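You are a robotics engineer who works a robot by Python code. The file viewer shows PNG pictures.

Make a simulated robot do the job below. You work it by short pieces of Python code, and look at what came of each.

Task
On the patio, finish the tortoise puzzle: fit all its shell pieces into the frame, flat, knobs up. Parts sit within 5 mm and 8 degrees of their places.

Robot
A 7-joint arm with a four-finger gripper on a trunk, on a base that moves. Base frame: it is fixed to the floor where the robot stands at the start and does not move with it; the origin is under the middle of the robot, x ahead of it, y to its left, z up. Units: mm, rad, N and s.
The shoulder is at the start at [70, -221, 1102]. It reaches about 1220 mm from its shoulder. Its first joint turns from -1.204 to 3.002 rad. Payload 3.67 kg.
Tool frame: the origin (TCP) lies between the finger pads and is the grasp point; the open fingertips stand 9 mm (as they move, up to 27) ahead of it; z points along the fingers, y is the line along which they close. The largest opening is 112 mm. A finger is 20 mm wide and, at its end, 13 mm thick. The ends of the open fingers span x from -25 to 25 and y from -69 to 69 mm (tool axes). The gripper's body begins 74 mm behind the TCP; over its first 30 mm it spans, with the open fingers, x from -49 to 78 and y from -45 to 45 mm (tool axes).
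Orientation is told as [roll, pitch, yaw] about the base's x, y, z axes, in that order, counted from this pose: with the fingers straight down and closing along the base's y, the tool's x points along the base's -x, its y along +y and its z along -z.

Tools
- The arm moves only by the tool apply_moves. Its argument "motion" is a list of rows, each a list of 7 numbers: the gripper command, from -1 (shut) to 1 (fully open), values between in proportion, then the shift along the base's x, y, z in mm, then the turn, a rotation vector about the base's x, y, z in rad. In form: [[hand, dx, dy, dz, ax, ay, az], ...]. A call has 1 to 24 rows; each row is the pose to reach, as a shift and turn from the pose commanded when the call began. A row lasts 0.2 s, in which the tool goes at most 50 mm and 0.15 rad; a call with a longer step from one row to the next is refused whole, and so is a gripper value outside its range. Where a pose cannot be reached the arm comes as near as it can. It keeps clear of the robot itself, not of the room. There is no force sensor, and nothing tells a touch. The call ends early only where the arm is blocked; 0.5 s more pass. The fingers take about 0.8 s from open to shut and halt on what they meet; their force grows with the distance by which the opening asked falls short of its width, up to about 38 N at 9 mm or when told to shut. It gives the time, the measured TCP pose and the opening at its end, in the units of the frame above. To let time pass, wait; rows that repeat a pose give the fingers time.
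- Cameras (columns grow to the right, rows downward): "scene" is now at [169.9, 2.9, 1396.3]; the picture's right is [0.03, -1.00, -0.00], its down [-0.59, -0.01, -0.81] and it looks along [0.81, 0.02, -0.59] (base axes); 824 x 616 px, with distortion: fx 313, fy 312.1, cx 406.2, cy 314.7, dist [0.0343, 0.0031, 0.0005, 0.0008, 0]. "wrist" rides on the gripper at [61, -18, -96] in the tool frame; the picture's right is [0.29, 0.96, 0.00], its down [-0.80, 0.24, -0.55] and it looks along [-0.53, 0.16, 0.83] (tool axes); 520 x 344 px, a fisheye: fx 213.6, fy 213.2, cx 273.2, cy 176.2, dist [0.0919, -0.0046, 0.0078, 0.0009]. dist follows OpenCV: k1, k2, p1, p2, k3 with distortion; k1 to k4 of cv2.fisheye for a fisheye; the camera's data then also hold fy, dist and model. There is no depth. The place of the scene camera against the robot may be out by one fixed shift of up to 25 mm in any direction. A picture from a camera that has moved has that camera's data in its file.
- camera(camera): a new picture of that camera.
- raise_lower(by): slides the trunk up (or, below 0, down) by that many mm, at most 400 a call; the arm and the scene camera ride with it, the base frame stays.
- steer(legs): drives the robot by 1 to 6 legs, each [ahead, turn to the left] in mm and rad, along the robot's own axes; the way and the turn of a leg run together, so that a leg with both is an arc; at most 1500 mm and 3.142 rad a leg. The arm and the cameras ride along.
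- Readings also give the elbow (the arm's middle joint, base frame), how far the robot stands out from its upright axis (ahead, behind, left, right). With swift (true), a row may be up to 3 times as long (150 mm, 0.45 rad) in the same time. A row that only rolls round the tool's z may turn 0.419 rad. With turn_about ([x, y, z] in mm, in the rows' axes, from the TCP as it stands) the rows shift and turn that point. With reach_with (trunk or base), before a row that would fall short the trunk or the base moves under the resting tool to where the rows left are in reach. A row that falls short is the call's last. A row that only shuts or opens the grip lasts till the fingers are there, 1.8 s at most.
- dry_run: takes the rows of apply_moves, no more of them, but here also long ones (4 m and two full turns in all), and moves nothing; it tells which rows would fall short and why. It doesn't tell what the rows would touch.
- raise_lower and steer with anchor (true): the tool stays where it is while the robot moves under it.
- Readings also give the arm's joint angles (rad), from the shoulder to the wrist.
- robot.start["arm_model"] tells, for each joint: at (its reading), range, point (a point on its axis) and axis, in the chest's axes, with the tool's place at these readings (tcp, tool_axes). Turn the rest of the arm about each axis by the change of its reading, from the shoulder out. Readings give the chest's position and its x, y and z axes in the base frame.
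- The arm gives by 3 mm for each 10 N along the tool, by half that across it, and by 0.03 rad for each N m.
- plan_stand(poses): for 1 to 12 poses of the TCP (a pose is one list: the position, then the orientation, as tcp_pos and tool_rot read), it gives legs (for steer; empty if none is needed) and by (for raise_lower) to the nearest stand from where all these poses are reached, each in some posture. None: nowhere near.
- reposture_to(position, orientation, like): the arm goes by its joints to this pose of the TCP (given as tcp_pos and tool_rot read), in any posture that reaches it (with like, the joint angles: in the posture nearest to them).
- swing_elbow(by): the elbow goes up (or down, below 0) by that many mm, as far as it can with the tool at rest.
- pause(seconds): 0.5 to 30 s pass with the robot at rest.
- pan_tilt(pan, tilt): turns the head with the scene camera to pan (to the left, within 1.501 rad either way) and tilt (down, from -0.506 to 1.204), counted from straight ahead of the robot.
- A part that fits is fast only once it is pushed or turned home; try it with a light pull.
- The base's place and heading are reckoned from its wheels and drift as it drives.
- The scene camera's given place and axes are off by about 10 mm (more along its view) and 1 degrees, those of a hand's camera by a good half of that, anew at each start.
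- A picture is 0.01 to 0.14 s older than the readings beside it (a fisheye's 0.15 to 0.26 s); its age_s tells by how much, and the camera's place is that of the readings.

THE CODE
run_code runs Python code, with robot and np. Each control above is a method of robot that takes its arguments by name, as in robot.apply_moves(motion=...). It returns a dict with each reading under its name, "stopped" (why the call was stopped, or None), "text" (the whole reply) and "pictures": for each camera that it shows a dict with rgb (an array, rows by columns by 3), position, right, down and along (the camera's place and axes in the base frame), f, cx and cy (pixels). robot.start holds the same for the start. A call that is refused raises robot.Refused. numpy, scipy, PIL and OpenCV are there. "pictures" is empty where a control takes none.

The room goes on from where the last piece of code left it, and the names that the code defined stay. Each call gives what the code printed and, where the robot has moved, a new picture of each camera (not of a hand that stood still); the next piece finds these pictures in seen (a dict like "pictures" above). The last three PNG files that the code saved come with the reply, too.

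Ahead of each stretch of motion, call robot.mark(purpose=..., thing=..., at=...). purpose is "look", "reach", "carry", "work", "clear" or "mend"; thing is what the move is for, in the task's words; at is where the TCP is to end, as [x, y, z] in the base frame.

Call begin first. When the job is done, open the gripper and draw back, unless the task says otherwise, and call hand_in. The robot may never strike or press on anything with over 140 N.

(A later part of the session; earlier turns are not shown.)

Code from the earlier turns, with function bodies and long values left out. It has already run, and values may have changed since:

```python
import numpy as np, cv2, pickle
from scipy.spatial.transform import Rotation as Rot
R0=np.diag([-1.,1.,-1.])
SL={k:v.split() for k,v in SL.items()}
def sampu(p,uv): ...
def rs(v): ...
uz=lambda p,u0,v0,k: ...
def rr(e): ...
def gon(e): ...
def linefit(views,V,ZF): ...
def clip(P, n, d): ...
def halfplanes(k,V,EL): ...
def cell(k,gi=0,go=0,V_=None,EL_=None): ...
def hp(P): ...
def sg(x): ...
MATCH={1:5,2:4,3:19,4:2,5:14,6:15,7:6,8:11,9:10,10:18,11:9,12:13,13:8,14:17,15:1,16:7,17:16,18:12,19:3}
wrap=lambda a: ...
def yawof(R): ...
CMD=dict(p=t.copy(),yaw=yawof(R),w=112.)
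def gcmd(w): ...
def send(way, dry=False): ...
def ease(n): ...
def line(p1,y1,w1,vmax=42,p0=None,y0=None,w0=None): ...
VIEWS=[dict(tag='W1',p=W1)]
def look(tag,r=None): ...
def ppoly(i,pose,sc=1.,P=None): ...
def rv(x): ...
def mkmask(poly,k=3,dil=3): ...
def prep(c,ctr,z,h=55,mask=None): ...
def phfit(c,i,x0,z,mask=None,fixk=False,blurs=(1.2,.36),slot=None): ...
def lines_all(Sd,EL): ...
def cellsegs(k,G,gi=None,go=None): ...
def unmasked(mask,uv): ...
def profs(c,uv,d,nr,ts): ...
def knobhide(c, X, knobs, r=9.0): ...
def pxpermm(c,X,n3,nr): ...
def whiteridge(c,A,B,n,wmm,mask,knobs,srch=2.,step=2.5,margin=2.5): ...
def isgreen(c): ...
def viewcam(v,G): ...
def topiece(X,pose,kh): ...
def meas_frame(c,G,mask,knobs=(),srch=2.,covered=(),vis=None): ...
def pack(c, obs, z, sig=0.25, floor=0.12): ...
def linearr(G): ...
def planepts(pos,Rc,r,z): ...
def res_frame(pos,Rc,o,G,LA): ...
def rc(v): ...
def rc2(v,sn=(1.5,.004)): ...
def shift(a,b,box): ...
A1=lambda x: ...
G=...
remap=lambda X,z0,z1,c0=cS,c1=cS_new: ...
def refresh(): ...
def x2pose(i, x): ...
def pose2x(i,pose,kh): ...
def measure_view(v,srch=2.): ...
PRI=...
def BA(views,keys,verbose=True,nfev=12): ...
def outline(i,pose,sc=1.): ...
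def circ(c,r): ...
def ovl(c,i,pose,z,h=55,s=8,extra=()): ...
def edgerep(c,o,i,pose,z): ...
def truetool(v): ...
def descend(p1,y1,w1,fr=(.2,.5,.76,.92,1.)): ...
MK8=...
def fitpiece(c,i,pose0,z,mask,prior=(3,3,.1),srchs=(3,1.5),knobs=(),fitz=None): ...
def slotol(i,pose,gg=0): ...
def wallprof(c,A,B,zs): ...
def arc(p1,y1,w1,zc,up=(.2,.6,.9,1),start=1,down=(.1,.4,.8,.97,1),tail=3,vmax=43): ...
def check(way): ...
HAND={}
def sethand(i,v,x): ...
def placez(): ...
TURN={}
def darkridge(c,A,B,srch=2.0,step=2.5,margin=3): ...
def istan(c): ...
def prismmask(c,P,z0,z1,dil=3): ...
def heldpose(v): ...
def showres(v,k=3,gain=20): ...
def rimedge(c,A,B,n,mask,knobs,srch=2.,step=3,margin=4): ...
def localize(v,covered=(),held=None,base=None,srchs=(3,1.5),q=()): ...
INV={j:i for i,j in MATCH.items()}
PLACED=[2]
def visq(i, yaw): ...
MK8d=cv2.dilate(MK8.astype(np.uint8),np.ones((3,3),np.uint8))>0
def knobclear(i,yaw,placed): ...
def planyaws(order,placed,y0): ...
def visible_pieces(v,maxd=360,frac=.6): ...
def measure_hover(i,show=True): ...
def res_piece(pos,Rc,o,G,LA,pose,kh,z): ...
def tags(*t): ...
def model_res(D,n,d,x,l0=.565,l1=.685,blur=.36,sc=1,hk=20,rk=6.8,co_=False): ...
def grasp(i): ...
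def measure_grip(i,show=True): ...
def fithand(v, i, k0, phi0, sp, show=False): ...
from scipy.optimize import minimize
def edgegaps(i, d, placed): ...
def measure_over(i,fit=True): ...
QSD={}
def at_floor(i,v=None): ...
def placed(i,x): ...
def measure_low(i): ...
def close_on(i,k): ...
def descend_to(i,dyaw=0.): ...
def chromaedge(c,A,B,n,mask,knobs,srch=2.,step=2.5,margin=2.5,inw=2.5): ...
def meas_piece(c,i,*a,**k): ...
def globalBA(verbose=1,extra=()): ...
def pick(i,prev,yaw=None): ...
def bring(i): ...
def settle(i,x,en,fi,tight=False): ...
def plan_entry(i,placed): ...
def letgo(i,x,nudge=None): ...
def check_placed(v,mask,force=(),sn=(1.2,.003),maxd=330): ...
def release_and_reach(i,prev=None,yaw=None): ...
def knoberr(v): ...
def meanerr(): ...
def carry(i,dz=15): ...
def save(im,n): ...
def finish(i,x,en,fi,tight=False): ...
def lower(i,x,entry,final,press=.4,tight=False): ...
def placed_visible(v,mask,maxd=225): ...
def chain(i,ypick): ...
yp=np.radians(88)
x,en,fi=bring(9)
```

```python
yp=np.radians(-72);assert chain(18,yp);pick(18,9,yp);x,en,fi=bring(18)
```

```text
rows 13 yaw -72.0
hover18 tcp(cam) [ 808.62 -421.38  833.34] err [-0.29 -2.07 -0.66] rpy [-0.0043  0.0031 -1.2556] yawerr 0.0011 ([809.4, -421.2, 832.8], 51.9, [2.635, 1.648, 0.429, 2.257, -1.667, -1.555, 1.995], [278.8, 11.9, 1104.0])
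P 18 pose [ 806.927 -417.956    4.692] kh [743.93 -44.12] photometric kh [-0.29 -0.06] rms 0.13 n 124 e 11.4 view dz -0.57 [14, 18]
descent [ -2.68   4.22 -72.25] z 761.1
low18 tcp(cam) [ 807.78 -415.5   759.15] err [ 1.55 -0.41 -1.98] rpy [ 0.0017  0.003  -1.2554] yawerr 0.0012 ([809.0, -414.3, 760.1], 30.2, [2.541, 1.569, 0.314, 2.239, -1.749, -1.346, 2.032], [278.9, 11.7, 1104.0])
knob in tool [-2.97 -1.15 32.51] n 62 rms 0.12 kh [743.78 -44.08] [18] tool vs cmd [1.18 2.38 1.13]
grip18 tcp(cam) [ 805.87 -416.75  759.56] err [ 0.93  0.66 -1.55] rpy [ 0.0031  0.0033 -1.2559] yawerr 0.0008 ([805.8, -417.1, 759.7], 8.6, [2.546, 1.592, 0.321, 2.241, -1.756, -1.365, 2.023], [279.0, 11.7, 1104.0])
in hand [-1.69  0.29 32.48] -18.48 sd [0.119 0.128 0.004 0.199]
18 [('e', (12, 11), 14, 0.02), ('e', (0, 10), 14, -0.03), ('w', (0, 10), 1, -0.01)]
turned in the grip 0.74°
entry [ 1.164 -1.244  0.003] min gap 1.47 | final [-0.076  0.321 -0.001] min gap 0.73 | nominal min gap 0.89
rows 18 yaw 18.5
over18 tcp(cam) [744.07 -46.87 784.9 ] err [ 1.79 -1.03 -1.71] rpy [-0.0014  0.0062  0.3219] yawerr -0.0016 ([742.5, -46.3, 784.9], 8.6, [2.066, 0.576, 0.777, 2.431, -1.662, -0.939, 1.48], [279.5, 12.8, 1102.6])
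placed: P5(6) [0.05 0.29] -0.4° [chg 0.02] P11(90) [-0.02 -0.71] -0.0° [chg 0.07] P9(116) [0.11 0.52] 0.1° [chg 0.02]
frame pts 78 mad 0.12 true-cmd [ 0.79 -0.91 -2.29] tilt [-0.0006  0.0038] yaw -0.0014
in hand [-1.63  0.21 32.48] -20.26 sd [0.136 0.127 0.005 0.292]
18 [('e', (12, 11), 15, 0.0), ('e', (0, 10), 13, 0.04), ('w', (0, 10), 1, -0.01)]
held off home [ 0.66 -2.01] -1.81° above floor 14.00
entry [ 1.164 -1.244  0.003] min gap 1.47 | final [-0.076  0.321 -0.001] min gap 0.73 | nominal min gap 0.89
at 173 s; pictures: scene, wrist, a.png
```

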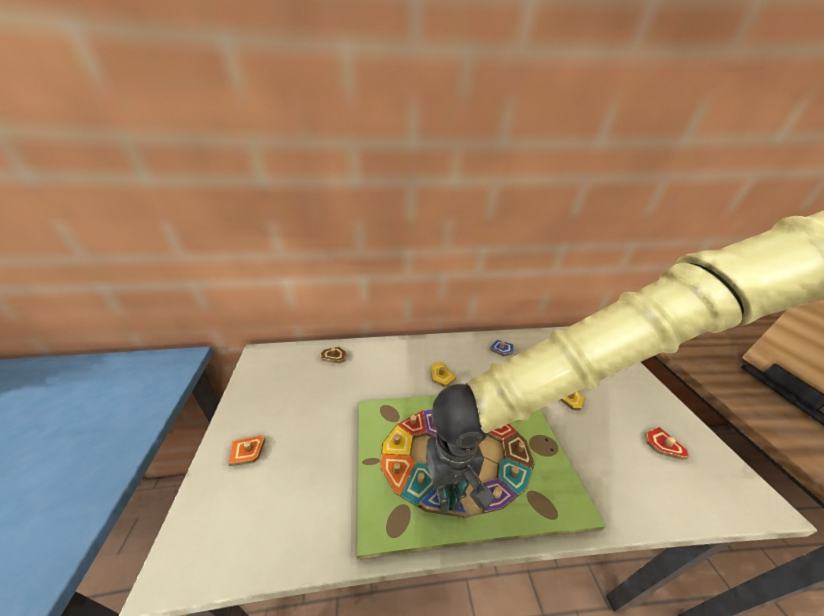

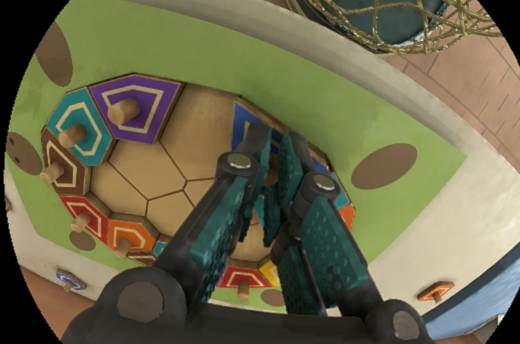

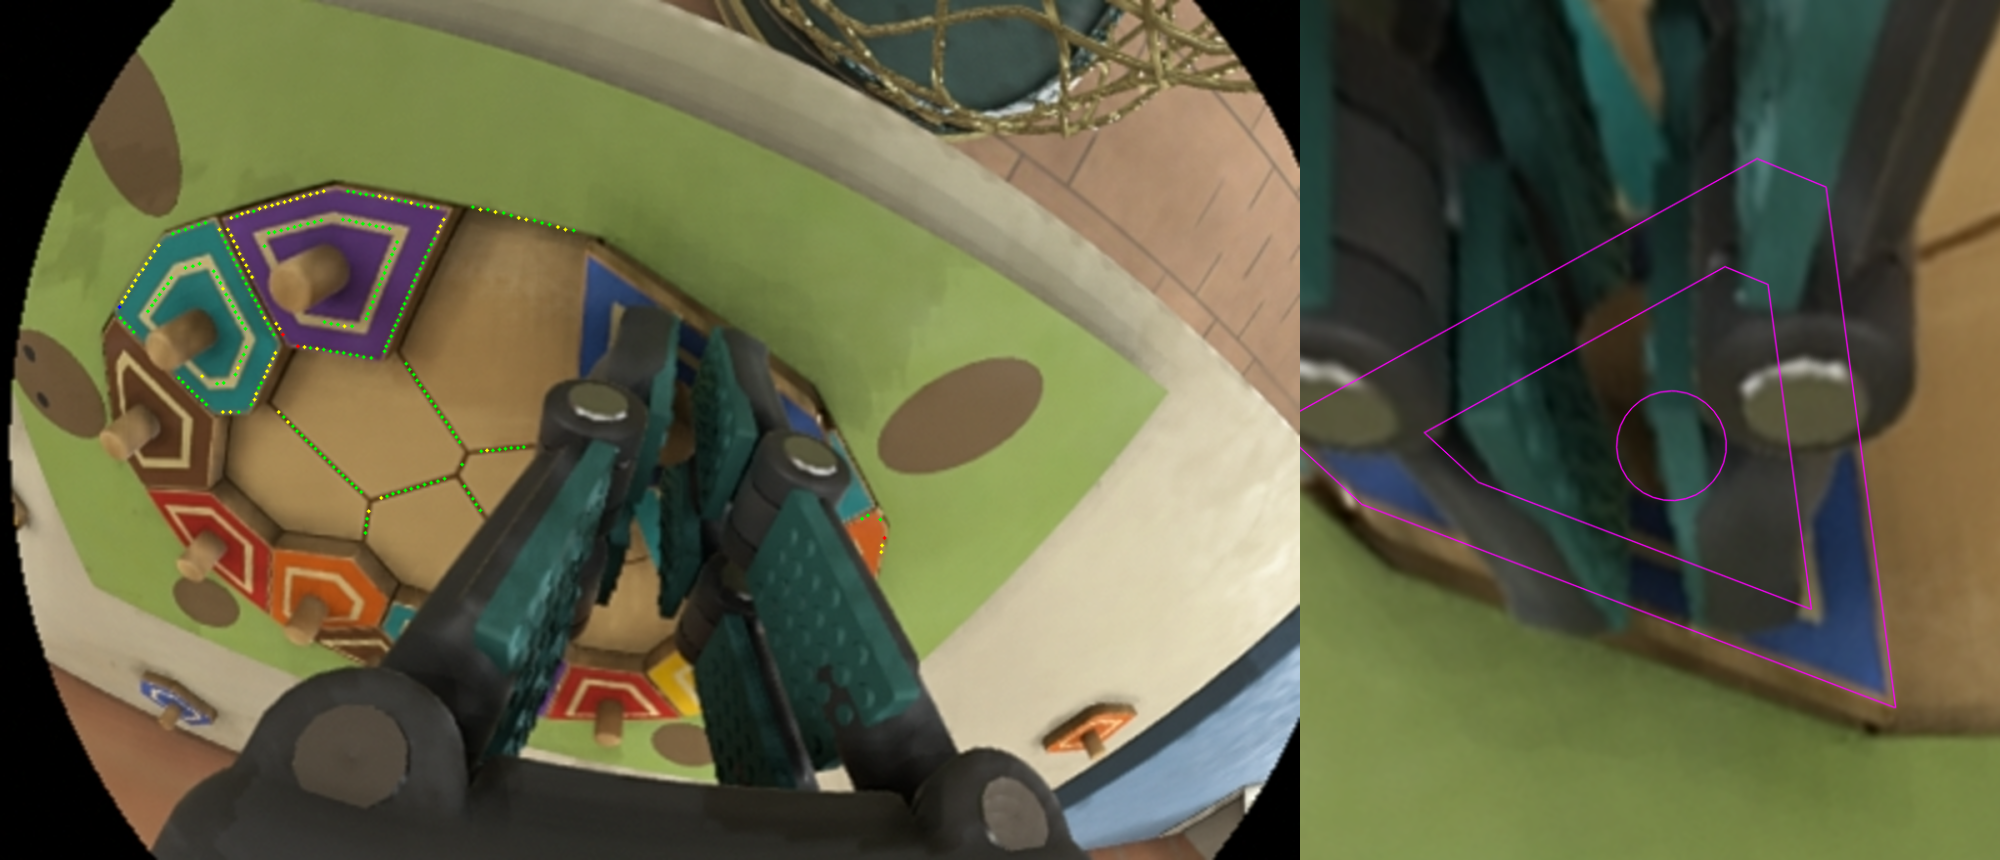

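```python
finish(18,x,1.15*en,fi)
```

```text
hover deviation [-0.25 -0.5 ] mean [1.93 0.66]
correction [0.57 0.36] 2.0 down 14.4
set18 tcp(cam) [742.77 -45.01 772.34] err [ 1.17 -1.06  0.13] rpy [-0.0012  0.0073  0.357 ] yawerr 0.0026 ([742.7, -44.3, 771.8], 8.6, [2.046, 0.56, 0.763, 2.423, -1.693, -0.925, 1.466], [279.5, 12.7, 1102.6])
placed: P11(93) [ 0.02 -0.71] -0.0° [chg 0.04] P9(124) [0.11 0.5 ] 0.1° [chg 0.02]
frame pts 87 mad 0.10 true-cmd [ 1.63 -1.35 -0.91] tilt [-0.0001  0.0038] yaw 0.0031
in hand [-1.6   0.2  32.48] -20.32 sd [0.137 0.127 0.005 0.292]
18 [('e', (12, 11), 15, -0.03), ('e', (0, 10), 13, 0.04), ('w', (0, 10), 1, -0.02)]
held off home [ 0.77 -0.51] 0.17° above floor 0.98
move error [ 0.84 -0.44  1.38]
in hand [-1.86  0.1  33.46] -20.27 sd [0.114 0.127 0.005 0.02 ]
18 [('e', (12, 11), 15, -0.03), ('e', (0, 10), 13, 0.04), ('w', (0, 10), 1, -0.09)]
at floor: off home [ 1.04 -0.51] 0.22°
gaps [('nb', 12, 0.98), ('nb', 12, 1.48), ('rim', 0, 2.09), ('rim', 0, 2.15), ('rim', 0, 2.0), ('rim', 0, 2.28), ('rim', 0, 2.02), ('rim', 0, 2.03)] intrusion 1.08
entry [ 1.164 -1.244  0.003] min gap 1.47 | final [-0.076  0.321 -0.001] min gap 0.73 | nominal min gap 0.89
nudge [-1.111  0.831 -0.005]
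open18 tcp(cam) [742.38 -43.42 770.89] err [ 1.89 -0.3  -1.33] rpy [0.0001 0.0052 0.3472] yawerr -0.0023 ([742.0, -43.1, 770.4], 23.7, [2.042, 0.559, 0.764, 2.423, -1.695, -0.925, 1.478], [279.5, 12.8, 1102.6])
placed: P9(121) [0.13 0.51] 0.2° [0.02] P11(90) [ 0.05 -0.68] -0.0° [0.04] P12(46) [0.08 0.35] -0.2° [0.04] P18(52) [-0.57  0.62] -0.2° [0.58]
true-cmd [ 2.13 -0.9  -2.02]
at 176 s; pictures: scene, wrist, a.png
```

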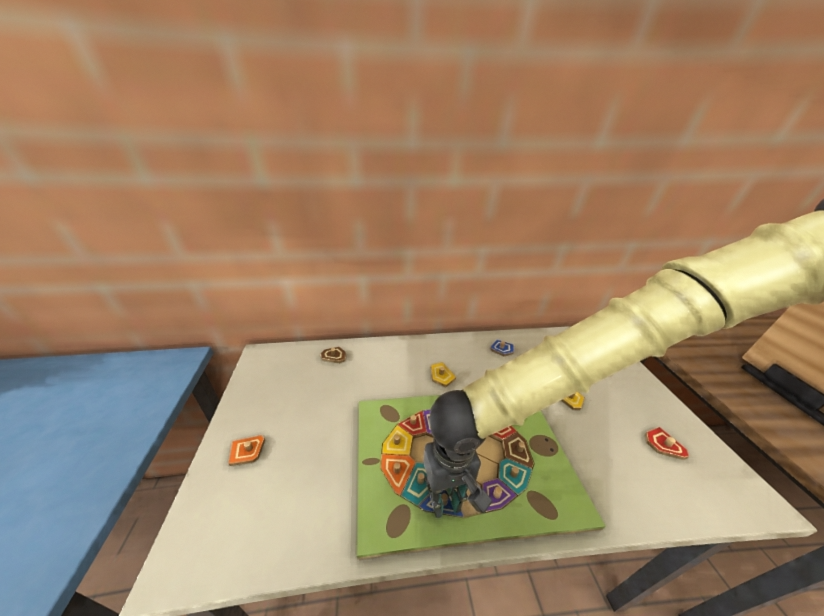

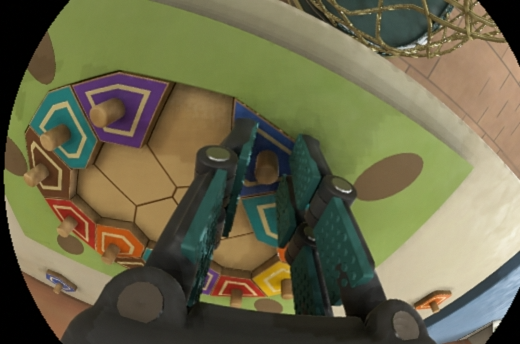

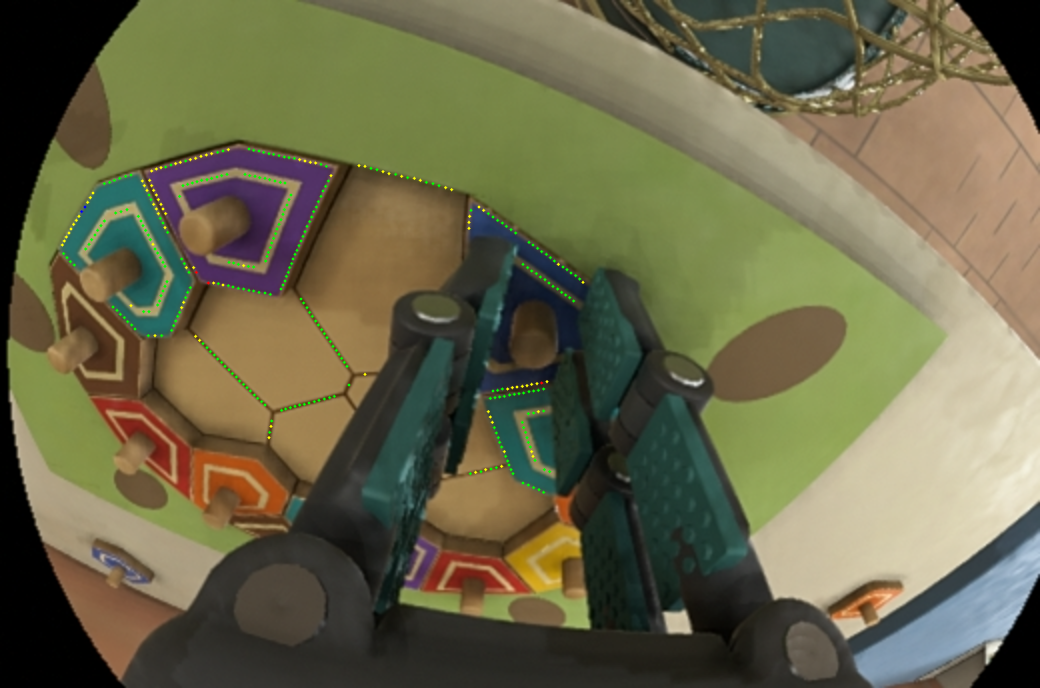

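```python
yp=np.radians(-67);assert chain(8,yp);pick(8,18,yp);x,en,fi=bring(8)
```

```text
rows 17 yaw -67.0
hover8 tcp(cam) [1086.05  -35.83  833.8 ] err [ 1.4  -2.22 -0.2 ] rpy [ 0.0031  0.0042 -1.1635] yawerr 0.0059 ([1086.9, -34.4, 832.8], 52.0, [2.019, 0.459, 0.805, 1.635, -1.141, -1.031, 2.15], [279.6, 13.0, 1102.8])
P 8 pose [1086.092  -34.308    3.286] kh [767.69 -92.06] photometric kh [-0.5   0.44] rms 0.16 n 114 e 9.3 view dz -0.46 [8, 10]
descent [ -1.11   2.1  -72.83] z 760.8
low8 tcp(cam) [1082.77  -31.33  759.29] err [-0.76  0.18 -1.54] rpy [ 0.0029  0.0043 -1.1709] yawerr -0.0015 ([1084.2, -30.9, 759.6], 30.2, [1.934, 0.426, 0.766, 1.613, -1.189, -0.942, 2.185], [279.5, 12.8, 1102.4])
knob in tool [-3.83  0.75 29.84] n 37 rms 0.12 kh [767.73 -91.84] [8] tool vs cmd [-1.08  2.35 -1.82]
grip8 tcp(cam) [1085.68  -33.76  760.26] err [ 1.11  0.18 -1.22] rpy [ 0.0041  0.0035 -1.1712] yawerr -0.0019 ([1086.2, -33.9, 760.2], 8.6, [1.927, 0.435, 0.778, 1.609, -1.199, -0.951, 2.183], [279.3, 12.4, 1105.2])
in hand [-0.33  0.83 30.46] -103.78 sd [0.081 0.071 0.003 0.165]
8 [('e', (11, 18), 22, -0.07), ('e', (11, 19), 8, 0.16), ('e', (11, 10), 20, 0.12), ('e', (0, 9), 5, -0.1), ('w', (11, 18), 4, -0.01)]
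turned in the grip 0.97°
entry [ 1.159  0.921 -0.001] min gap 1.52 | final [-0.295  0.193  0.   ] min gap 0.67 | nominal min gap 0.60
rows 27 yaw 103.6
over8 tcp(cam) [767.29 -91.88 784.47] err [ 0.41 -1.04 -0.12] rpy [0.0049 0.0003 1.8084] yawerr 0.0002 ([768.1, -91.5, 783.0], 8.6, [2.03, 0.744, 0.794, 2.412, -1.676, -1.026, -0.155], [278.8, 11.9, 1102.9])
placed: P2(85) [0.23 0.64] 0.1° [chg 0.07] P19(81) [-0.16  0.28] -0.1° [chg 0.11] P1(59) [-0.13  0.68] -0.2° [chg 0.06] P7(72) [ 0.42 -0.06] 0.5° [chg 0.13] P11(71) [ 0.09 -0.66] 0.1° [chg 0.05] P12(12) [0.12 0.35] -0.2° [chg 0.03] P9(140) [0.16 0.52] 0.1° [chg 0.04]
frame pts 106 mad 0.09 true-cmd [ 3.43 -0.91 -2.28] tilt [ 0.0027 -0.0004] yaw 0.0005
in hand [-0.35  0.73 30.44] -103.24 sd [0.092 0.082 0.004 0.212]
8 [('e', (11, 18), 15, -0.11), ('e', (11, 19), 8, 0.16), ('e', (11, 10), 20, 0.02), ('e', (0, 9), 5, -0.18)]
held off home [1.7  0.25] 0.39° above floor 14.04
entry [ 1.161  0.928 -0.002] min gap 1.54 | final [-0.296  0.197  0.   ] min gap 0.67 | nominal min gap 0.62
at 188 s; pictures: scene, wrist, a.png
```

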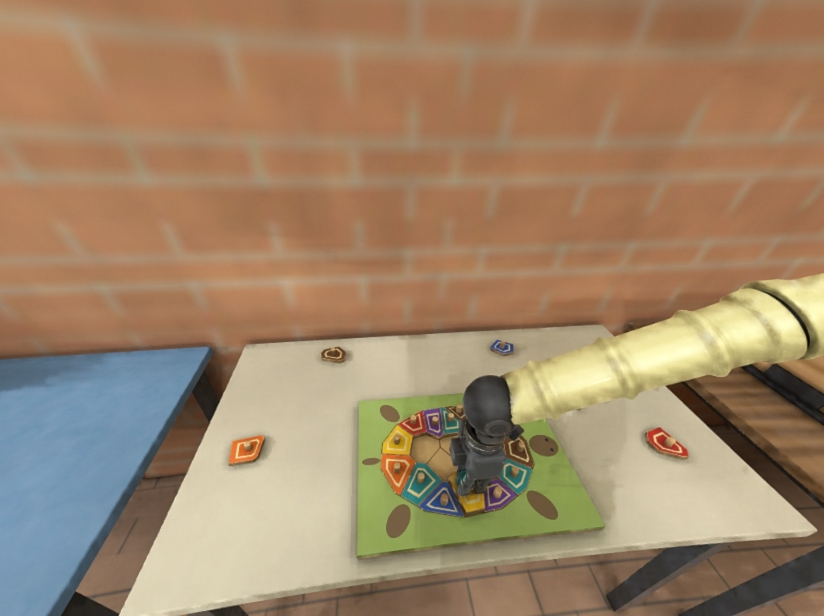

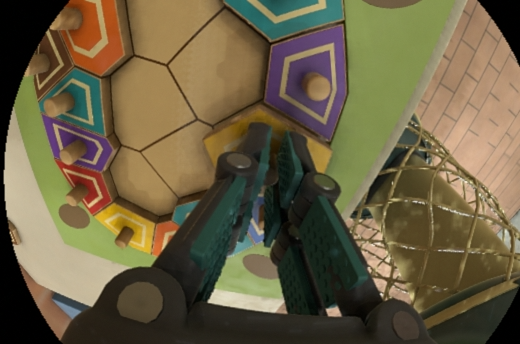

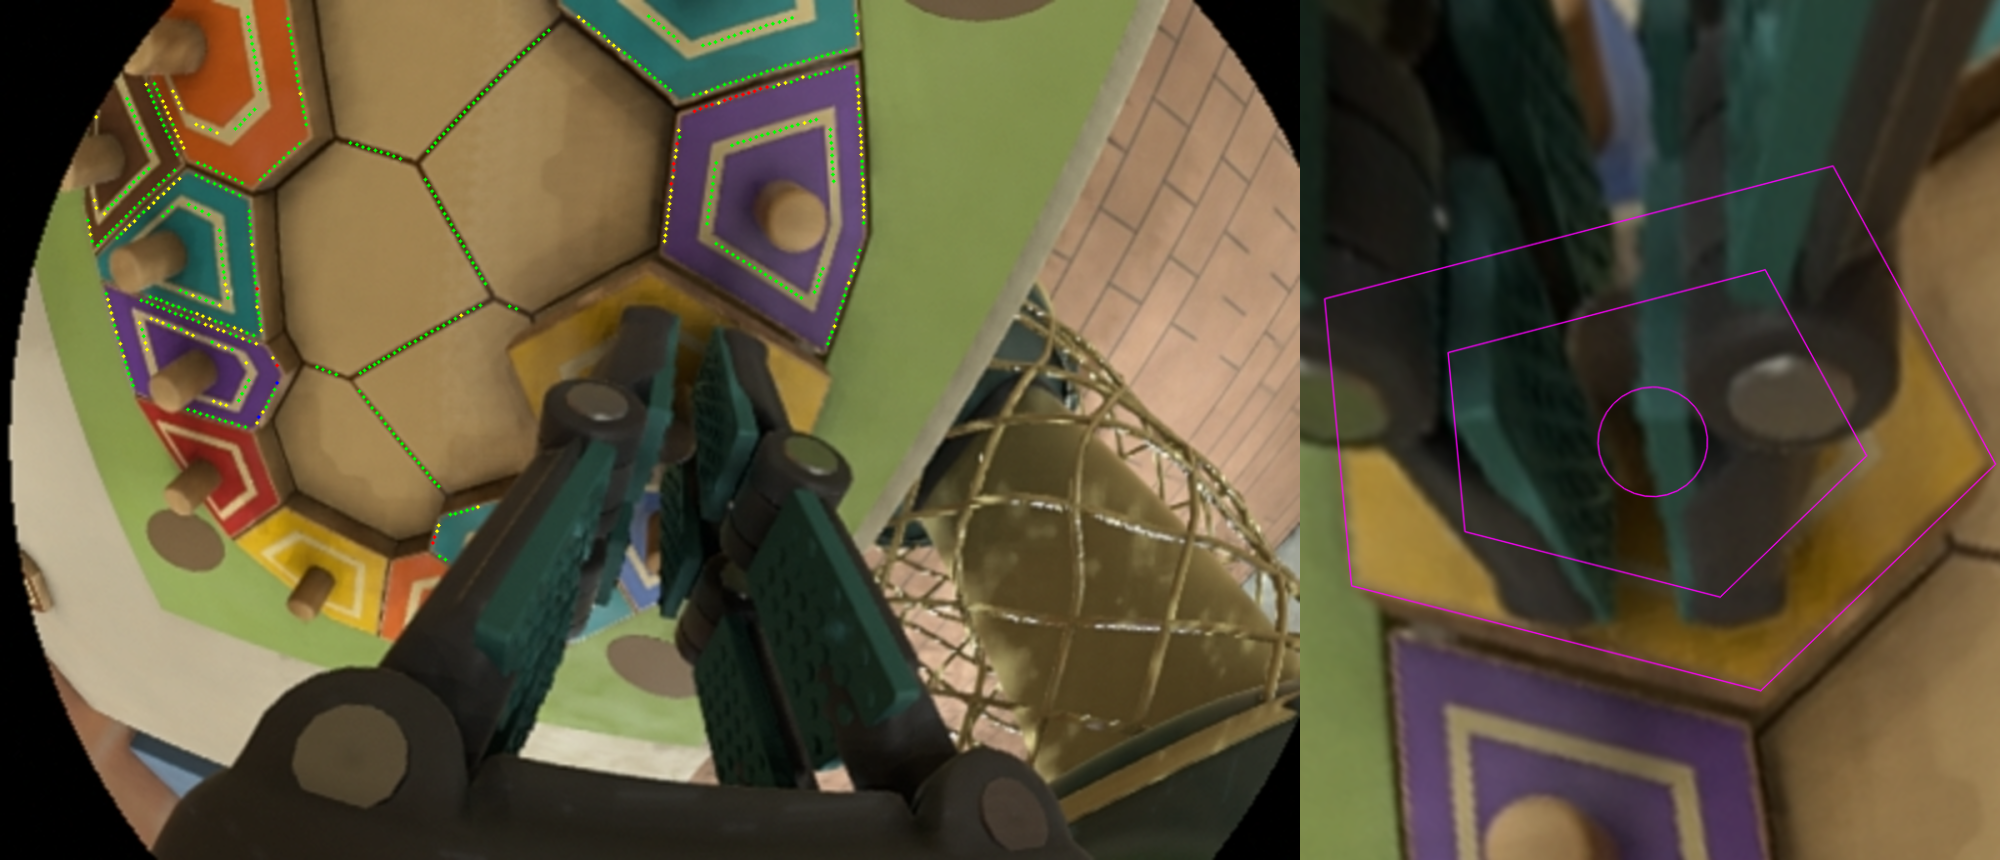

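```python
finish(8,x,en*[1.35,1.1,1],fi+[-.15,0,0])
```

```text
hover deviation [ 0.35 -0.59] mean [2.03 0.61]
correction [0.02 0.5 ] -0.48 down 14.4
set8 tcp(cam) [767.03 -92.23 768.66] err [ 1.9  -1.17 -1.5 ] rpy [0.0035 0.0001 1.7989] yawerr -0.0023 ([766.4, -91.2, 770.2], 8.6, [1.998, 0.738, 0.789, 2.409, -1.714, -1.019, -0.127], [279.2, 11.1, 1103.9])
placed: P2(87) [0.21 0.66] 0.1° [chg 0.02] P19(79) [-0.14  0.33] -0.0° [chg 0.06] P1(53) [-0.15  0.72] -0.2° [chg 0.04] P7(73) [ 0.38 -0.05] 0.5° [chg 0.04] P11(58) [ 0.12 -0.64] 0.1° [chg 0.04] P12(11) [0.15 0.35] -0.2° [chg 0.03] P9(153) [0.18 0.52] 0.1° [chg 0.02]
frame pts 111 mad 0.09 true-cmd [ 3.23 -0.21 -1.44] tilt [ 0.002  -0.0015] yaw -0.0012
in hand [-0.65  0.71 30.7 ] -103.18 sd [0.099 0.081 0.003 0.233]
8 [('e', (11, 18), 22, -0.02), ('e', (11, 19), 8, -0.04), ('e', (11, 10), 16, 0.01), ('e', (0, 9), 3, -0.4)]
held off home [-0.28  1.08] -0.04° above floor 0.19
move error [-0.2   0.7   0.84]
in hand [-0.72  0.7  30.88] -103.16 sd [0.067 0.082 0.003 0.02 ]
8 [('e', (11, 18), 21, -0.02), ('e', (11, 19), 7, -0.03), ('e', (11, 10), 16, 0.02), ('e', (0, 9), 3, -0.29)]
at floor: off home [-0.28  1.14] -0.03°
gaps [('nb', 18, 0.75), ('nb', 18, 0.97), ('rim', 0, 1.2), ('rim', 0, 1.18), ('nb', 9, 1.83), ('nb', 9, 1.76)] intrusion 0.56
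entry [ 1.162  0.932 -0.002] min gap 1.54 | final [-0.297  0.199 -0.   ] min gap 0.67 | nominal min gap 0.63
nudge [-0.015 -0.945  0.   ]
open8 tcp(cam) [766.55 -91.64 769.58] err [ 1.43  0.36 -0.58] rpy [ 0.0037 -0.0002  1.8001] yawerr -0.0016 ([766.4, -91.0, 769.1], 23.6, [1.998, 0.74, 0.787, 2.407, -1.714, -1.019, -0.129], [279.3, 11.1, 1103.9])
placed: P1(53) [-0.15  0.77] -0.2° [0.05] P2(87) [0.2  0.69] 0.1° [0.04] P7(77) [ 0.39 -0.02] 0.5° [0.03] P8(25) [-0.2   0.47] 0.2° [0.28] P9(178) [0.18 0.51] 0.1° [0.02] P11(66) [ 0.14 -0.63] 0.1° [0.02] P12(37) [0.15 0.38] -0.2° [0.03] P18(49) [-0.41  0.66] -0.3° [0.16] P19(79) [-0.15  0.39] 0.0° [0.06]
true-cmd [ 3.51 -0.69 -2.89]
at 192 s; pictures: scene, wrist, a.png
```

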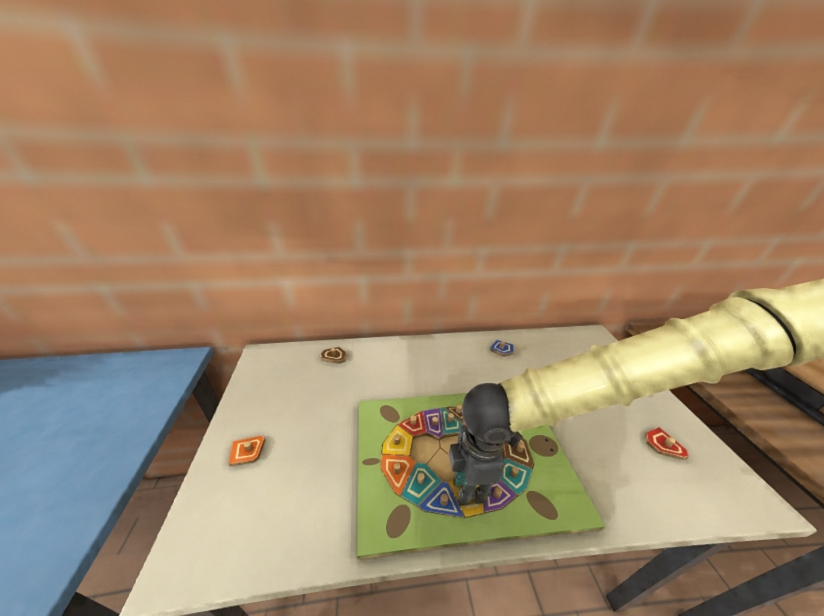

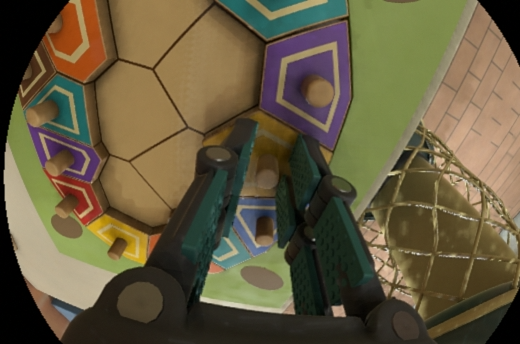

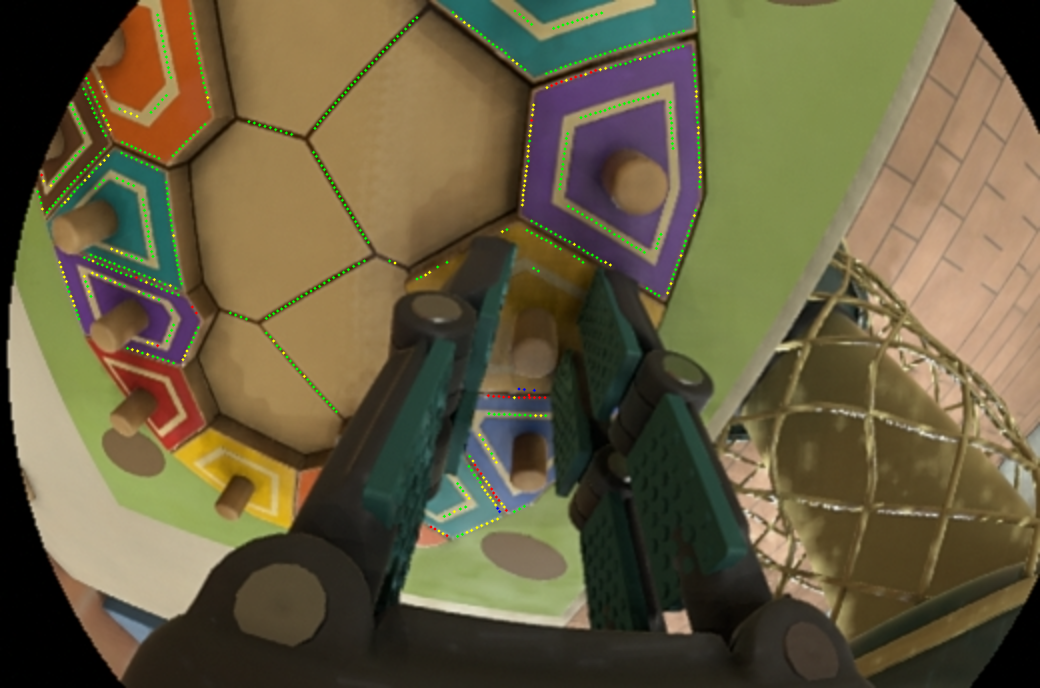

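```python
from scipy.optimize import linprog
import itertools
def joint(order,gmin=.35):
    n=len(order);ix={i:k for k,i in enumerate(order)};N=6*n+1+n;A=[];b=[];L=lines_all(G['seed'].reshape(-1,2),G['el'])
    Jf=lambda i,nn,x:np.r_[nn,nn[1]*(x-G['kh%d'%i])[0]-nn[0]*(x-G['kh%d'%i])[1]]
    for i in order:
        for e,a,b_ in SEGS[MATCH[i]]:
            nn=L[e][0];j=INV[e[1]]
            for x in(a,b_):
                if j in PLACED or ix[j]<ix[i]:
                    g0=2*G['gi'][0]+(nn@(topiece(x,G['q%d'%j],G['kh%d'%j])-x) if j in PLACED else 0)
                    for ent in(0,1):
                        row=np.zeros(N);row[6*ix[i]+3*ent:6*ix[i]+3*ent+3]=Jf(i,nn,x)
                        if j not in PLACED: row[6*ix[j]:6*ix[j]+3]-=Jf(j,nn,x)
                        if ent: row[6*n+1+ix[i]]=1
                        A.append(row);b.append(g0-(0 if ent else gmin))
    for k in range(n): row=np.zeros(N);row[6*n]=1;row[6*n+1+k]=-1;A.append(row);b.append(0)
    c=np.zeros(N);c[6*n]=-1;c[6*n+1:]=-.1
    r=linprog(c,A_ub=np.array(A),b_ub=b,bounds=([(-1.5,1.5)]*2+[(-.004,.004)]+[(-2.5,2.5)]*2+[(-.004,.004)])*n+[(0,3)]+[(0,2)]*n)
    return r.x[6*n],r.x[6*n+1:],{i:(r.x[6*k+3:6*k+6],r.x[6*k:6*k+3]) for k,i in enumerate(order)}
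SEGS={k:cellsegs(k,G,0,0)[1] for k in SL}
rs_=[(joint(o),o) for o in itertools.permutations([17,6,3,14,10])];rs_.sort(key=lambda t:-(t[0][0]+.1*t[0][1].sum()))
for (m,c_,_),o in rs_[:12]: print(o,round(m,2),c_.round(2))
print([(o,c_.round(2)) for (m,c_,_),o in rs_ if o in((17,6,3,14,10),(17,6,14,3,10),(17,14,6,10,3),(17,6,14,10,3))])
for i in(17,6,3,14,10):
    print(i,round(np.degrees(TURN[i])),[(y,round(float(visq(i,np.radians(y))),2),int(knobclear(i,np.radians(y),[j for j in MATCH if j!=i]))) for y in range(-75,106,15)])
```

```text
(14, 10, 17, 3, 6) 0.94 [1.45 1.97 2.   1.74 0.94]
(14, 10, 3, 17, 6) 0.94 [1.45 1.95 2.   1.76 0.94]
(14, 10, 3, 6, 17) 0.94 [1.45 1.95 2.   0.94 1.76]
(3, 6, 17, 10, 14) 0.94 [2.   0.94 1.8  1.79 1.39]
(14, 10, 17, 6, 3) 0.94 [1.45 1.97 2.   0.94 1.55]
(3, 6, 14, 10, 17) 0.94 [2.   0.94 1.45 1.71 1.76]
(3, 14, 6, 10, 17) 0.94 [2.   1.45 0.94 1.71 1.76]
(3, 14, 10, 17, 6) 0.94 [2.   1.45 1.71 1.76 0.94]
(3, 14, 10, 6, 17) 0.94 [2.   1.45 1.71 0.94 1.76]
(14, 3, 6, 10, 17) 0.94 [1.45 2.   0.94 1.71 1.76]
(14, 3, 10, 17, 6) 0.94 [1.45 2.   1.71 1.76 0.94]
(14, 3, 10, 6, 17) 0.94 [1.45 2.   1.71 0.94 1.76]
[((17, 6, 3, 14, 10), array([2.  , 0.94, 1.5 , 1.11, 1.62])), ((17, 6, 14, 3, 10), array([2.  , 0.94, 1.11, 1.5 , 1.62])), ((17, 6, 14, 10, 3), array([2.  , 0.94, 1.11, 1.62, 1.5 ])), ((17, 14, 6, 10, 3), array([2.  , 1.11, 0.94, 1.62, 1.5 ]))]
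17 -154 [(-75, 0.13, 20), (-60, 0.12, 18), (-45, 0.11, 18), (-30, 0.11, 16), (-15, 0.12, 18), (0, 0.13, 23), (15, 0.18, 19), (30, 0.17, 19), (45, 0.17, 18), (60, 0.17, 16), (75, 0.17, 19), (90, 0.17, 23), (105, 0.2, 20)]
6 64 [(-75, 0.19, 21), (-60, 0.21, 19), (-45, 0.23, 21), (-30, 0.33, 25), (-15, 0.27, 22), (0, 0.15, 22), (15, 0.13, 20), (30, 0.13, 19), (45, 0.13, 21), (60, 0.15, 24), (75, 0.17, 22), (90, 0.41, 21), (105, 0.39, 21)]
3 -57 [(-75, 0.13, 20), (-60, 0.17, 18), (-45, 0.19, 22), (-30, 0.18, 25), (-15, 0.17, 20), (0, 0.22, 18), (15, 0.26, 19), (30, 0.28, 19), (45, 0.45, 23), (60, 0.43, 25), (75, 0.15, 20), (90, 0.16, 18), (105, 0.14, 20)]
14 29 [(-75, 0.15, 11), (-60, 0.14, 13), (-45, 0.14, 18), (-30, 0.14, 21), (-15, 0.17, 20), (0, 0.18, 15), (15, 0.27, 11), (30, 0.26, 14), (45, 0.25, 19), (60, 0.24, 22), (75, 0.21, 21), (90, 0.19, 16), (105, 0.19, 11)]
10 -7 [(-75, 0.27, 11), (-60, 0.2, 13), (-45, 0.17, 18), (-30, 0.17, 19), (-15, 0.16, 17), (0, 0.15, 15), (15, 0.18, 11), (30, 0.19, 14), (45, 0.19, 19), (60, 0.21, 18), (75, 0.22, 17), (90, 0.16, 16), (105, 0.16, 11)]
at 192 s; pictures: none, as the robot has not moved
```

```python
INNER=[14,10,17,6,3]
def plan_entry(i,placed_):
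    order=[j for j in INNER if j not in PLACED];n=len(order);ix={j:k for k,j in enumerate(order)};L=lines_all(G['seed'].reshape(-1,2),G['el']);S=np.array([1,1,1/40])
    Jf=lambda i,nn,x:np.r_[nn,nn[1]*(x-G['kh%d'%i])[0]-nn[0]*(x-G['kh%d'%i])[1]]*S
    A={0:[],1:[]};b=[];who=[]
    for m in order:
        for e,a,b_ in SEGS[MATCH[m]]:
            nn=L[e][0];j=INV[e[1]]
            for x in(a,b_):
                if j in PLACED or ix[j]<ix[m]:
                    b.append(2*G['gi'][0]+(nn@(topiece(x,G['q%d'%j],G['kh%d'%j])-x) if j in PLACED else 0));who.append(m)
                    for ent in(0,1):
                        row=np.zeros(6*n);row[6*ix[m]+3*ent:6*ix[m]+3*ent+3]=Jf(m,nn,x)
                        if j not in PLACED: row[6*ix[j]:6*ix[j]+3]-=Jf(j,nn,x)
                        A[ent].append(row)
    A0,A1_,b,who=np.array(A[0]),np.array(A[1]),np.array(b),np.array(who);w=np.tile([.002,.002,.008,.0015,.0015,.006],n)
    d=minimize(lambda d:np.exp(-3*(b-A1_@d)).sum()+.25*np.exp(-7*(b-A0@d)).sum()+(w*d*d).sum(),np.zeros(6*n)).x
    k=ix[i];en,fi=d[6*k+3:6*k+6]*S,d[6*k:6*k+3]*S
    if n==1: fi=en
    print('entry',en.round(3),'final',fi.round(3),'final gap %.2f'%(b-A0@d)[who==i].min(),'entry gaps',{m:round(float((b-A1_@d)[who==m].min()),2) for m in order})
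    return en,fi
def measure_over(i,fit=True):
    v=VIEWS[-1];G['n_'+v['tag']]=np.zeros(6);v['sn']=(1.2,.003);cov=[MATCH[j] for j in PLACED];q=placed_visible(v,MK8d)
    localize(v,covered=cov,held=i,base=MK8,srchs=(4,3,2),q=q)
    old={j:G['q%d'%j].copy() for j in q}
    for j in q: PRI['q%d'%j]=(old[j],QSD.get(j,np.array([.3,.3,.008]))*1.4)
    for sr in(2,1.5):
        c=viewcam(v,G);v['oq']={j:o for j in q for o in[pack(c,meas_piece(c,j,G['q%d'%j],G['zq'][0],G,v['mq'],v['knobs'],srch=sr),G['zq'][0])] if o is not None and len(o['w'])>5}
        BA([v],['q%d'%j for j in v['oq']],verbose=0)
    for j in v['oq']:
        if len(v['oq'][j]['w'])>30: QSD[j]=np.array([.12,.12,.004])
    print('placed:',' '.join('P%d(%d) %s %.1f° [%.2f]'%(j,len(o['w']),(G['q%d'%j][:2]-G['kh%d'%j]).round(2),np.degrees(G['q%d'%j][2]),np.linalg.norm(G['q%d'%j][:2]-old[j][:2])) for j,o in v['oq'].items()))
    c=viewcam(v,G);t,R=truetool(v)
    print('frame pts',0 if v['of'] is None else len(v['of']['w']),'true-cmd',(t-v['cmd']['p']).round(2),'tilt',Rot.from_matrix(R@R0.T).as_euler('xyz')[:2].round(4),'yaw %.4f'%wrap(yawof(R)-v['cmd']['yaw']))
    im=fithand(v,i,HAND['k'],HAND['phi'],np.array([.4,.4,.03,.3])) if fit else None
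    ps,z=heldpose(v);x=np.r_[ps[:2],wrap(ps[2]),z];print('held off home',(x[:2]-G['kh%d'%i]).round(2),'%.2f°'%np.degrees(x[2]),'above floor %.2f'%(z-G['zq'][0]))
    a=cv2.resize(showres(v),(1300,860),interpolation=cv2.INTER_AREA);save(cv2.resize(np.hstack([a,cv2.resize(im,(860,860))[:,80:780]]),(1600,688),interpolation=cv2.INTER_AREA),'a.png')
    return x
yp=np.radians(62);assert chain(14,yp);pick(14,8,yp);x,en,fi=bring(14)
```

```text
rows 15 yaw 62.0
hover14 tcp(cam) [1051.39 -373.57  834.72] err [2.77 1.69 0.72] rpy [0.0018 0.0002 1.0822] yawerr 0.0001 ([1050.4, -373.9, 834.0], 51.4, [2.122, 1.023, 0.723, 1.733, -1.335, -1.18, -0.452], [280.4, 11.6, 1102.2])
P 14 pose [1049.934 -372.998    5.771] kh [ 870.1  -145.52] photometric kh [-0.03  1.3 ] rms 0.13 n 101 e 11.9 view dz -0.27 [14]
descent [ -1.24  -0.84 -73.94] z 760.3
low14 tcp(cam) [1048.9  -374.88  758.6 ] err [ 1.52  1.23 -1.68] rpy [ 0.0034 -0.0023  1.0833] yawerr 0.0012 ([1048.4, -373.6, 757.6], 29.7, [2.007, 1.004, 0.712, 1.712, -1.384, -1.07, -0.436], [279.6, 11.0, 1104.3])
knob in tool [-0.82 -1.09 29.91] n 45 rms 0.11 kh [ 870.16 -145.42] [14] tool vs cmd [-1.41  1.1  -2.29]
grip14 tcp(cam) [1048.45 -375.9   759.85] err [-0.44  1.4  -1.01] rpy [ 0.0041 -0.0029  1.0836] yawerr 0.0015 ([1048.9, -375.8, 760.2], 8.3, [2.009, 1.004, 0.712, 1.707, -1.381, -1.072, -0.442], [279.6, 10.9, 1104.3])
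in hand [-0.14  0.77 30.46] -91.83 sd [0.079 0.084 0.005 0.188]
14 [('e', (17, 7), 17, 0.01), ('e', (17, 8), 23, 0.02), ('e', (17, 9), 7, 0.08), ('w', (17, 8), 1, -0.12)]
turned in the grip -0.48°
entry [-1.116  1.785  0.011] final [ 0.898 -0.368 -0.002] final gap 0.51 entry gaps {14: 1.44, 10: 1.69, 17: 1.71, 6: 0.81, 3: 1.36}
rows 13 yaw 92.3
over14 tcp(cam) [ 867.16 -143.54  786.29] err [ 0.18 -0.15  1.69] rpy [0.0023 0.0009 1.6144] yawerr 0.0028 ([866.1, -142.4, 786.5], 8.3, [2.053, 0.831, 0.768, 2.222, -1.566, -1.038, -0.267], [279.5, 11.2, 1104.0])
placed: P2(40) [0.19 0.62] 0.1° [0.07] P1(68) [-0.14  0.67] -0.4° [0.10] P7(93) [ 0.37 -0.1 ] 0.6° [0.09] P16(163) [0.85 0.19] -0.3° [0.32] P13(196) [0.31 0.38] -0.4° [0.18] P11(134) [-0.02 -0.77] 0.0° [0.21] P9(92) [0.21 0.43] 0.1° [0.09] P8(47) [-0.38  0.22] 0.2° [0.31]
frame pts 0 true-cmd [1.5  0.67 1.1 ] tilt [-0.0015 -0.0021] yaw 0.0014
in hand [-0.19  0.97 30.53] -92.9 sd [0.095 0.098 0.006 0.269]
14 [('e', (17, 7), 12, -0.04), ('e', (17, 8), 23, 0.01), ('e', (17, 9), 6, -0.06)]
held off home [-2.62  2.9 ] -0.48° above floor 17.33
entry [-1.317  1.849  0.011] final [ 0.753 -0.229 -0.002] final gap 0.44 entry gaps {14: 1.5, 10: 1.61, 17: 1.75, 6: 0.81, 3: 1.46}
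at 201 s; pictures: scene, wrist, a.png
```

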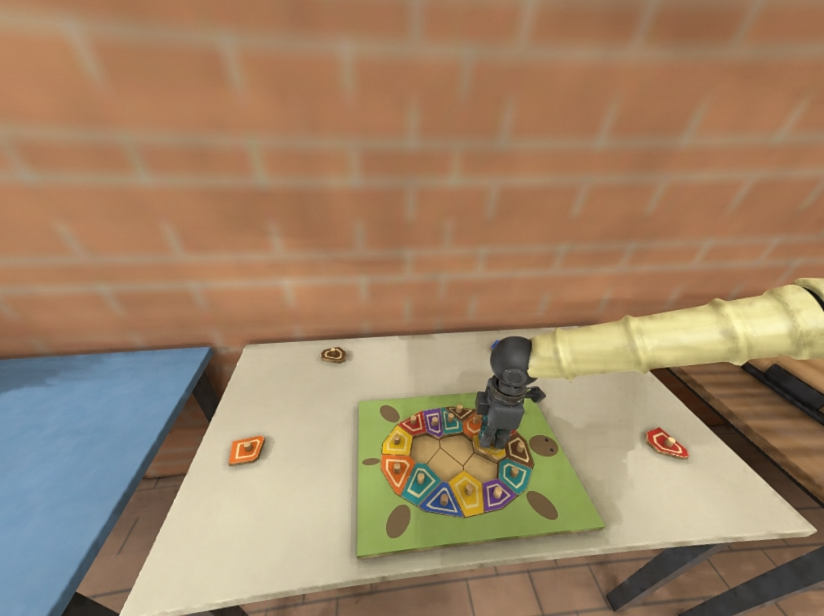

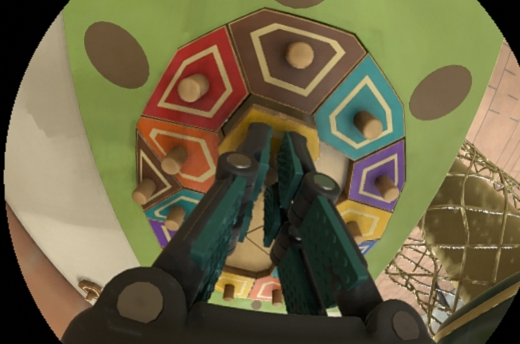

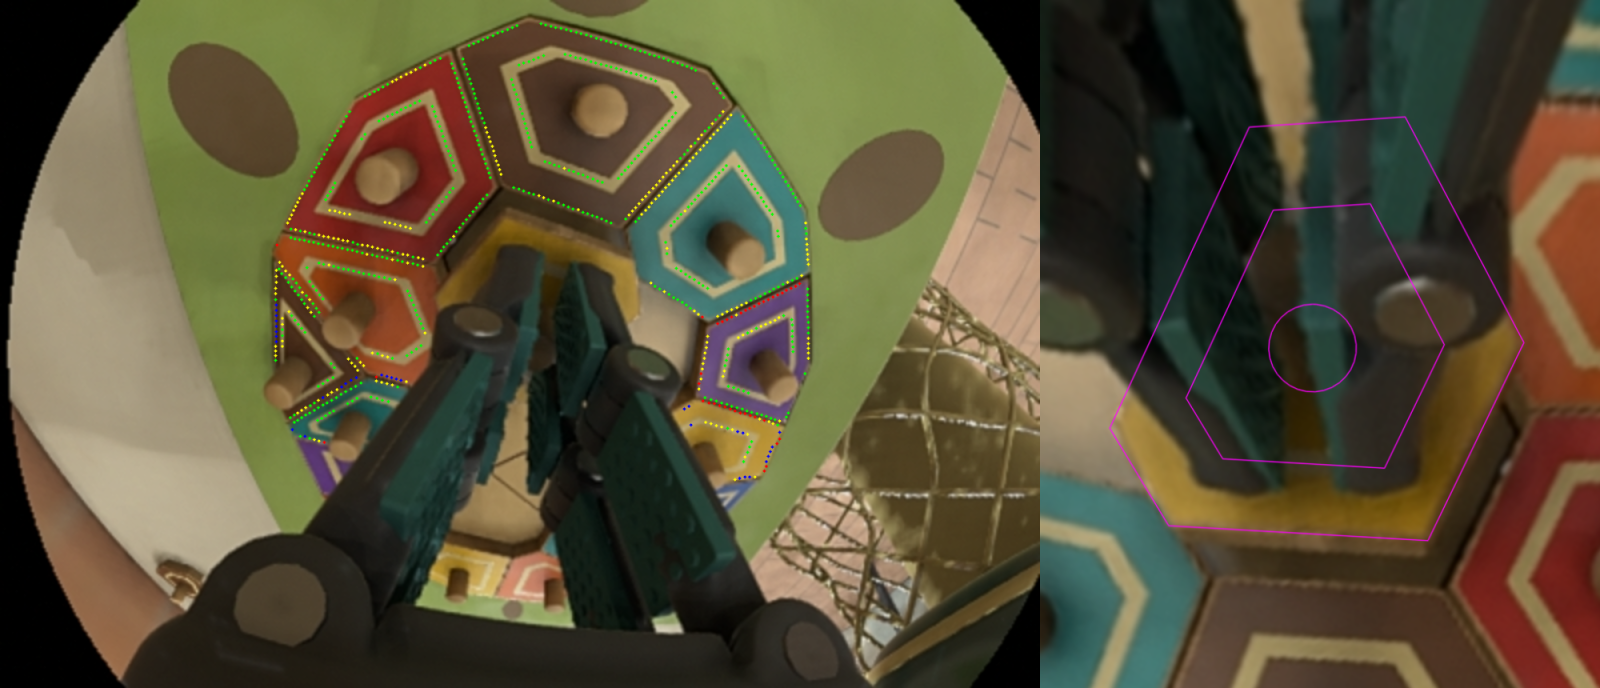

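```python
print(x,en,fi)
finish(14,x,en,fi)
print(PLACED)
```

```text
[ 867.54191204 -142.51208954   -0.00842311  755.16137508] [-1.31664231  1.84908606  0.0112505 ] [ 0.75325049 -0.22872012 -0.00230767]
hover deviation [-1.3   1.06] mean [1.97 0.71]
correction [ 0.72 -0.58] 1.13 down 17.7
set14 tcp(cam) [ 870.69 -145.49  770.04] err [1.18 0.31 3.17] rpy [ 0.0033 -0.0013  1.6221] yawerr 0.0028 ([870.3, -146.1, 770.1], 8.3, [2.021, 0.827, 0.763, 2.204, -1.588, -1.025, -0.276], [279.4, 11.9, 1104.0])
placed: P2(37) [0.17 0.61] 0.1° [0.03] P1(61) [-0.14  0.61] -0.6° [0.06] P7(95) [ 0.31 -0.09] 0.6° [0.06] P16(159) [0.84 0.25] -0.2° [0.06] P13(196) [0.32 0.42] -0.4° [0.04] P11(144) [-0.   -0.76] 0.1° [0.02] P9(92) [0.22 0.4 ] 0.0° [0.03] P8(45) [-0.31  0.19] 0.2° [0.07]
frame pts 0 true-cmd [1.83 0.75 2.02] tilt [ 0.0027 -0.0027] yaw 0.0022
in hand [-0.34  0.8  30.51] -92.85 sd [0.094 0.09  0.006 0.269]
14 [('e', (17, 7), 17, -0.1), ('e', (17, 8), 23, 0.0), ('e', (17, 9), 6, -0.01)]
held off home [0.27 0.74] 0.06° above floor 0.55
move error [0.33 0.08 0.92]
in hand [-0.47  0.83 31.06] -92.85 sd [0.064 0.09  0.006 0.02 ]
14 [('e', (17, 7), 17, -0.03), ('e', (17, 8), 23, -0.02), ('e', (17, 9), 6, 0.11)]
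at floor: off home [0.24 0.87] 0.06°
gaps [('nb', 16, 1.87), ('nb', 16, 2.06), ('nb', 7, 0.81), ('nb', 7, 0.45), ('nb', 11, 2.29), ('nb', 11, 2.29), ('nb', 13, 1.43), ('nb', 13, 1.8)] intrusion 0.86
entry [-1.358  1.891  0.011] final [ 0.737 -0.199 -0.002] final gap 0.43 entry gaps {14: 1.48, 10: 1.56, 17: 1.75, 6: 0.82, 3: 1.45}
nudge [ 0.493 -1.073 -0.003]
open14 tcp(cam) [ 871.69 -146.67  766.22] err [ 1.69  0.2  -0.65] rpy [ 0.0018 -0.0015  1.6128] yawerr -0.0033 ([871.6, -146.5, 768.3], 23.8, [2.019, 0.829, 0.759, 2.204, -1.593, -1.021, -0.267], [279.9, 11.8, 1103.8])
placed: P1(63) [-0.14  0.63] -0.6° [0.02] P2(24) [0.15 0.63] 0.2° [0.03] P7(67) [ 0.36 -0.1 ] 0.6° [0.05] P8(38) [-0.3   0.18] 0.2° [0.02] P9(89) [0.2  0.37] -0.0° [0.03] P11(150) [-0.01 -0.75] 0.0° [0.01] P13(222) [0.29 0.43] -0.4° [0.03] P14(35) [0.9  0.18] -0.2° [0.41] P16(164) [0.79 0.26] -0.3° [0.05]
true-cmd [ 1.74  0.28 -0.66]
[2, 19, 1, 7, 16, 4, 15, 13, 5, 11, 12, 9, 18, 8, 14]
at 204 s; pictures: scene, wrist, a.png
```

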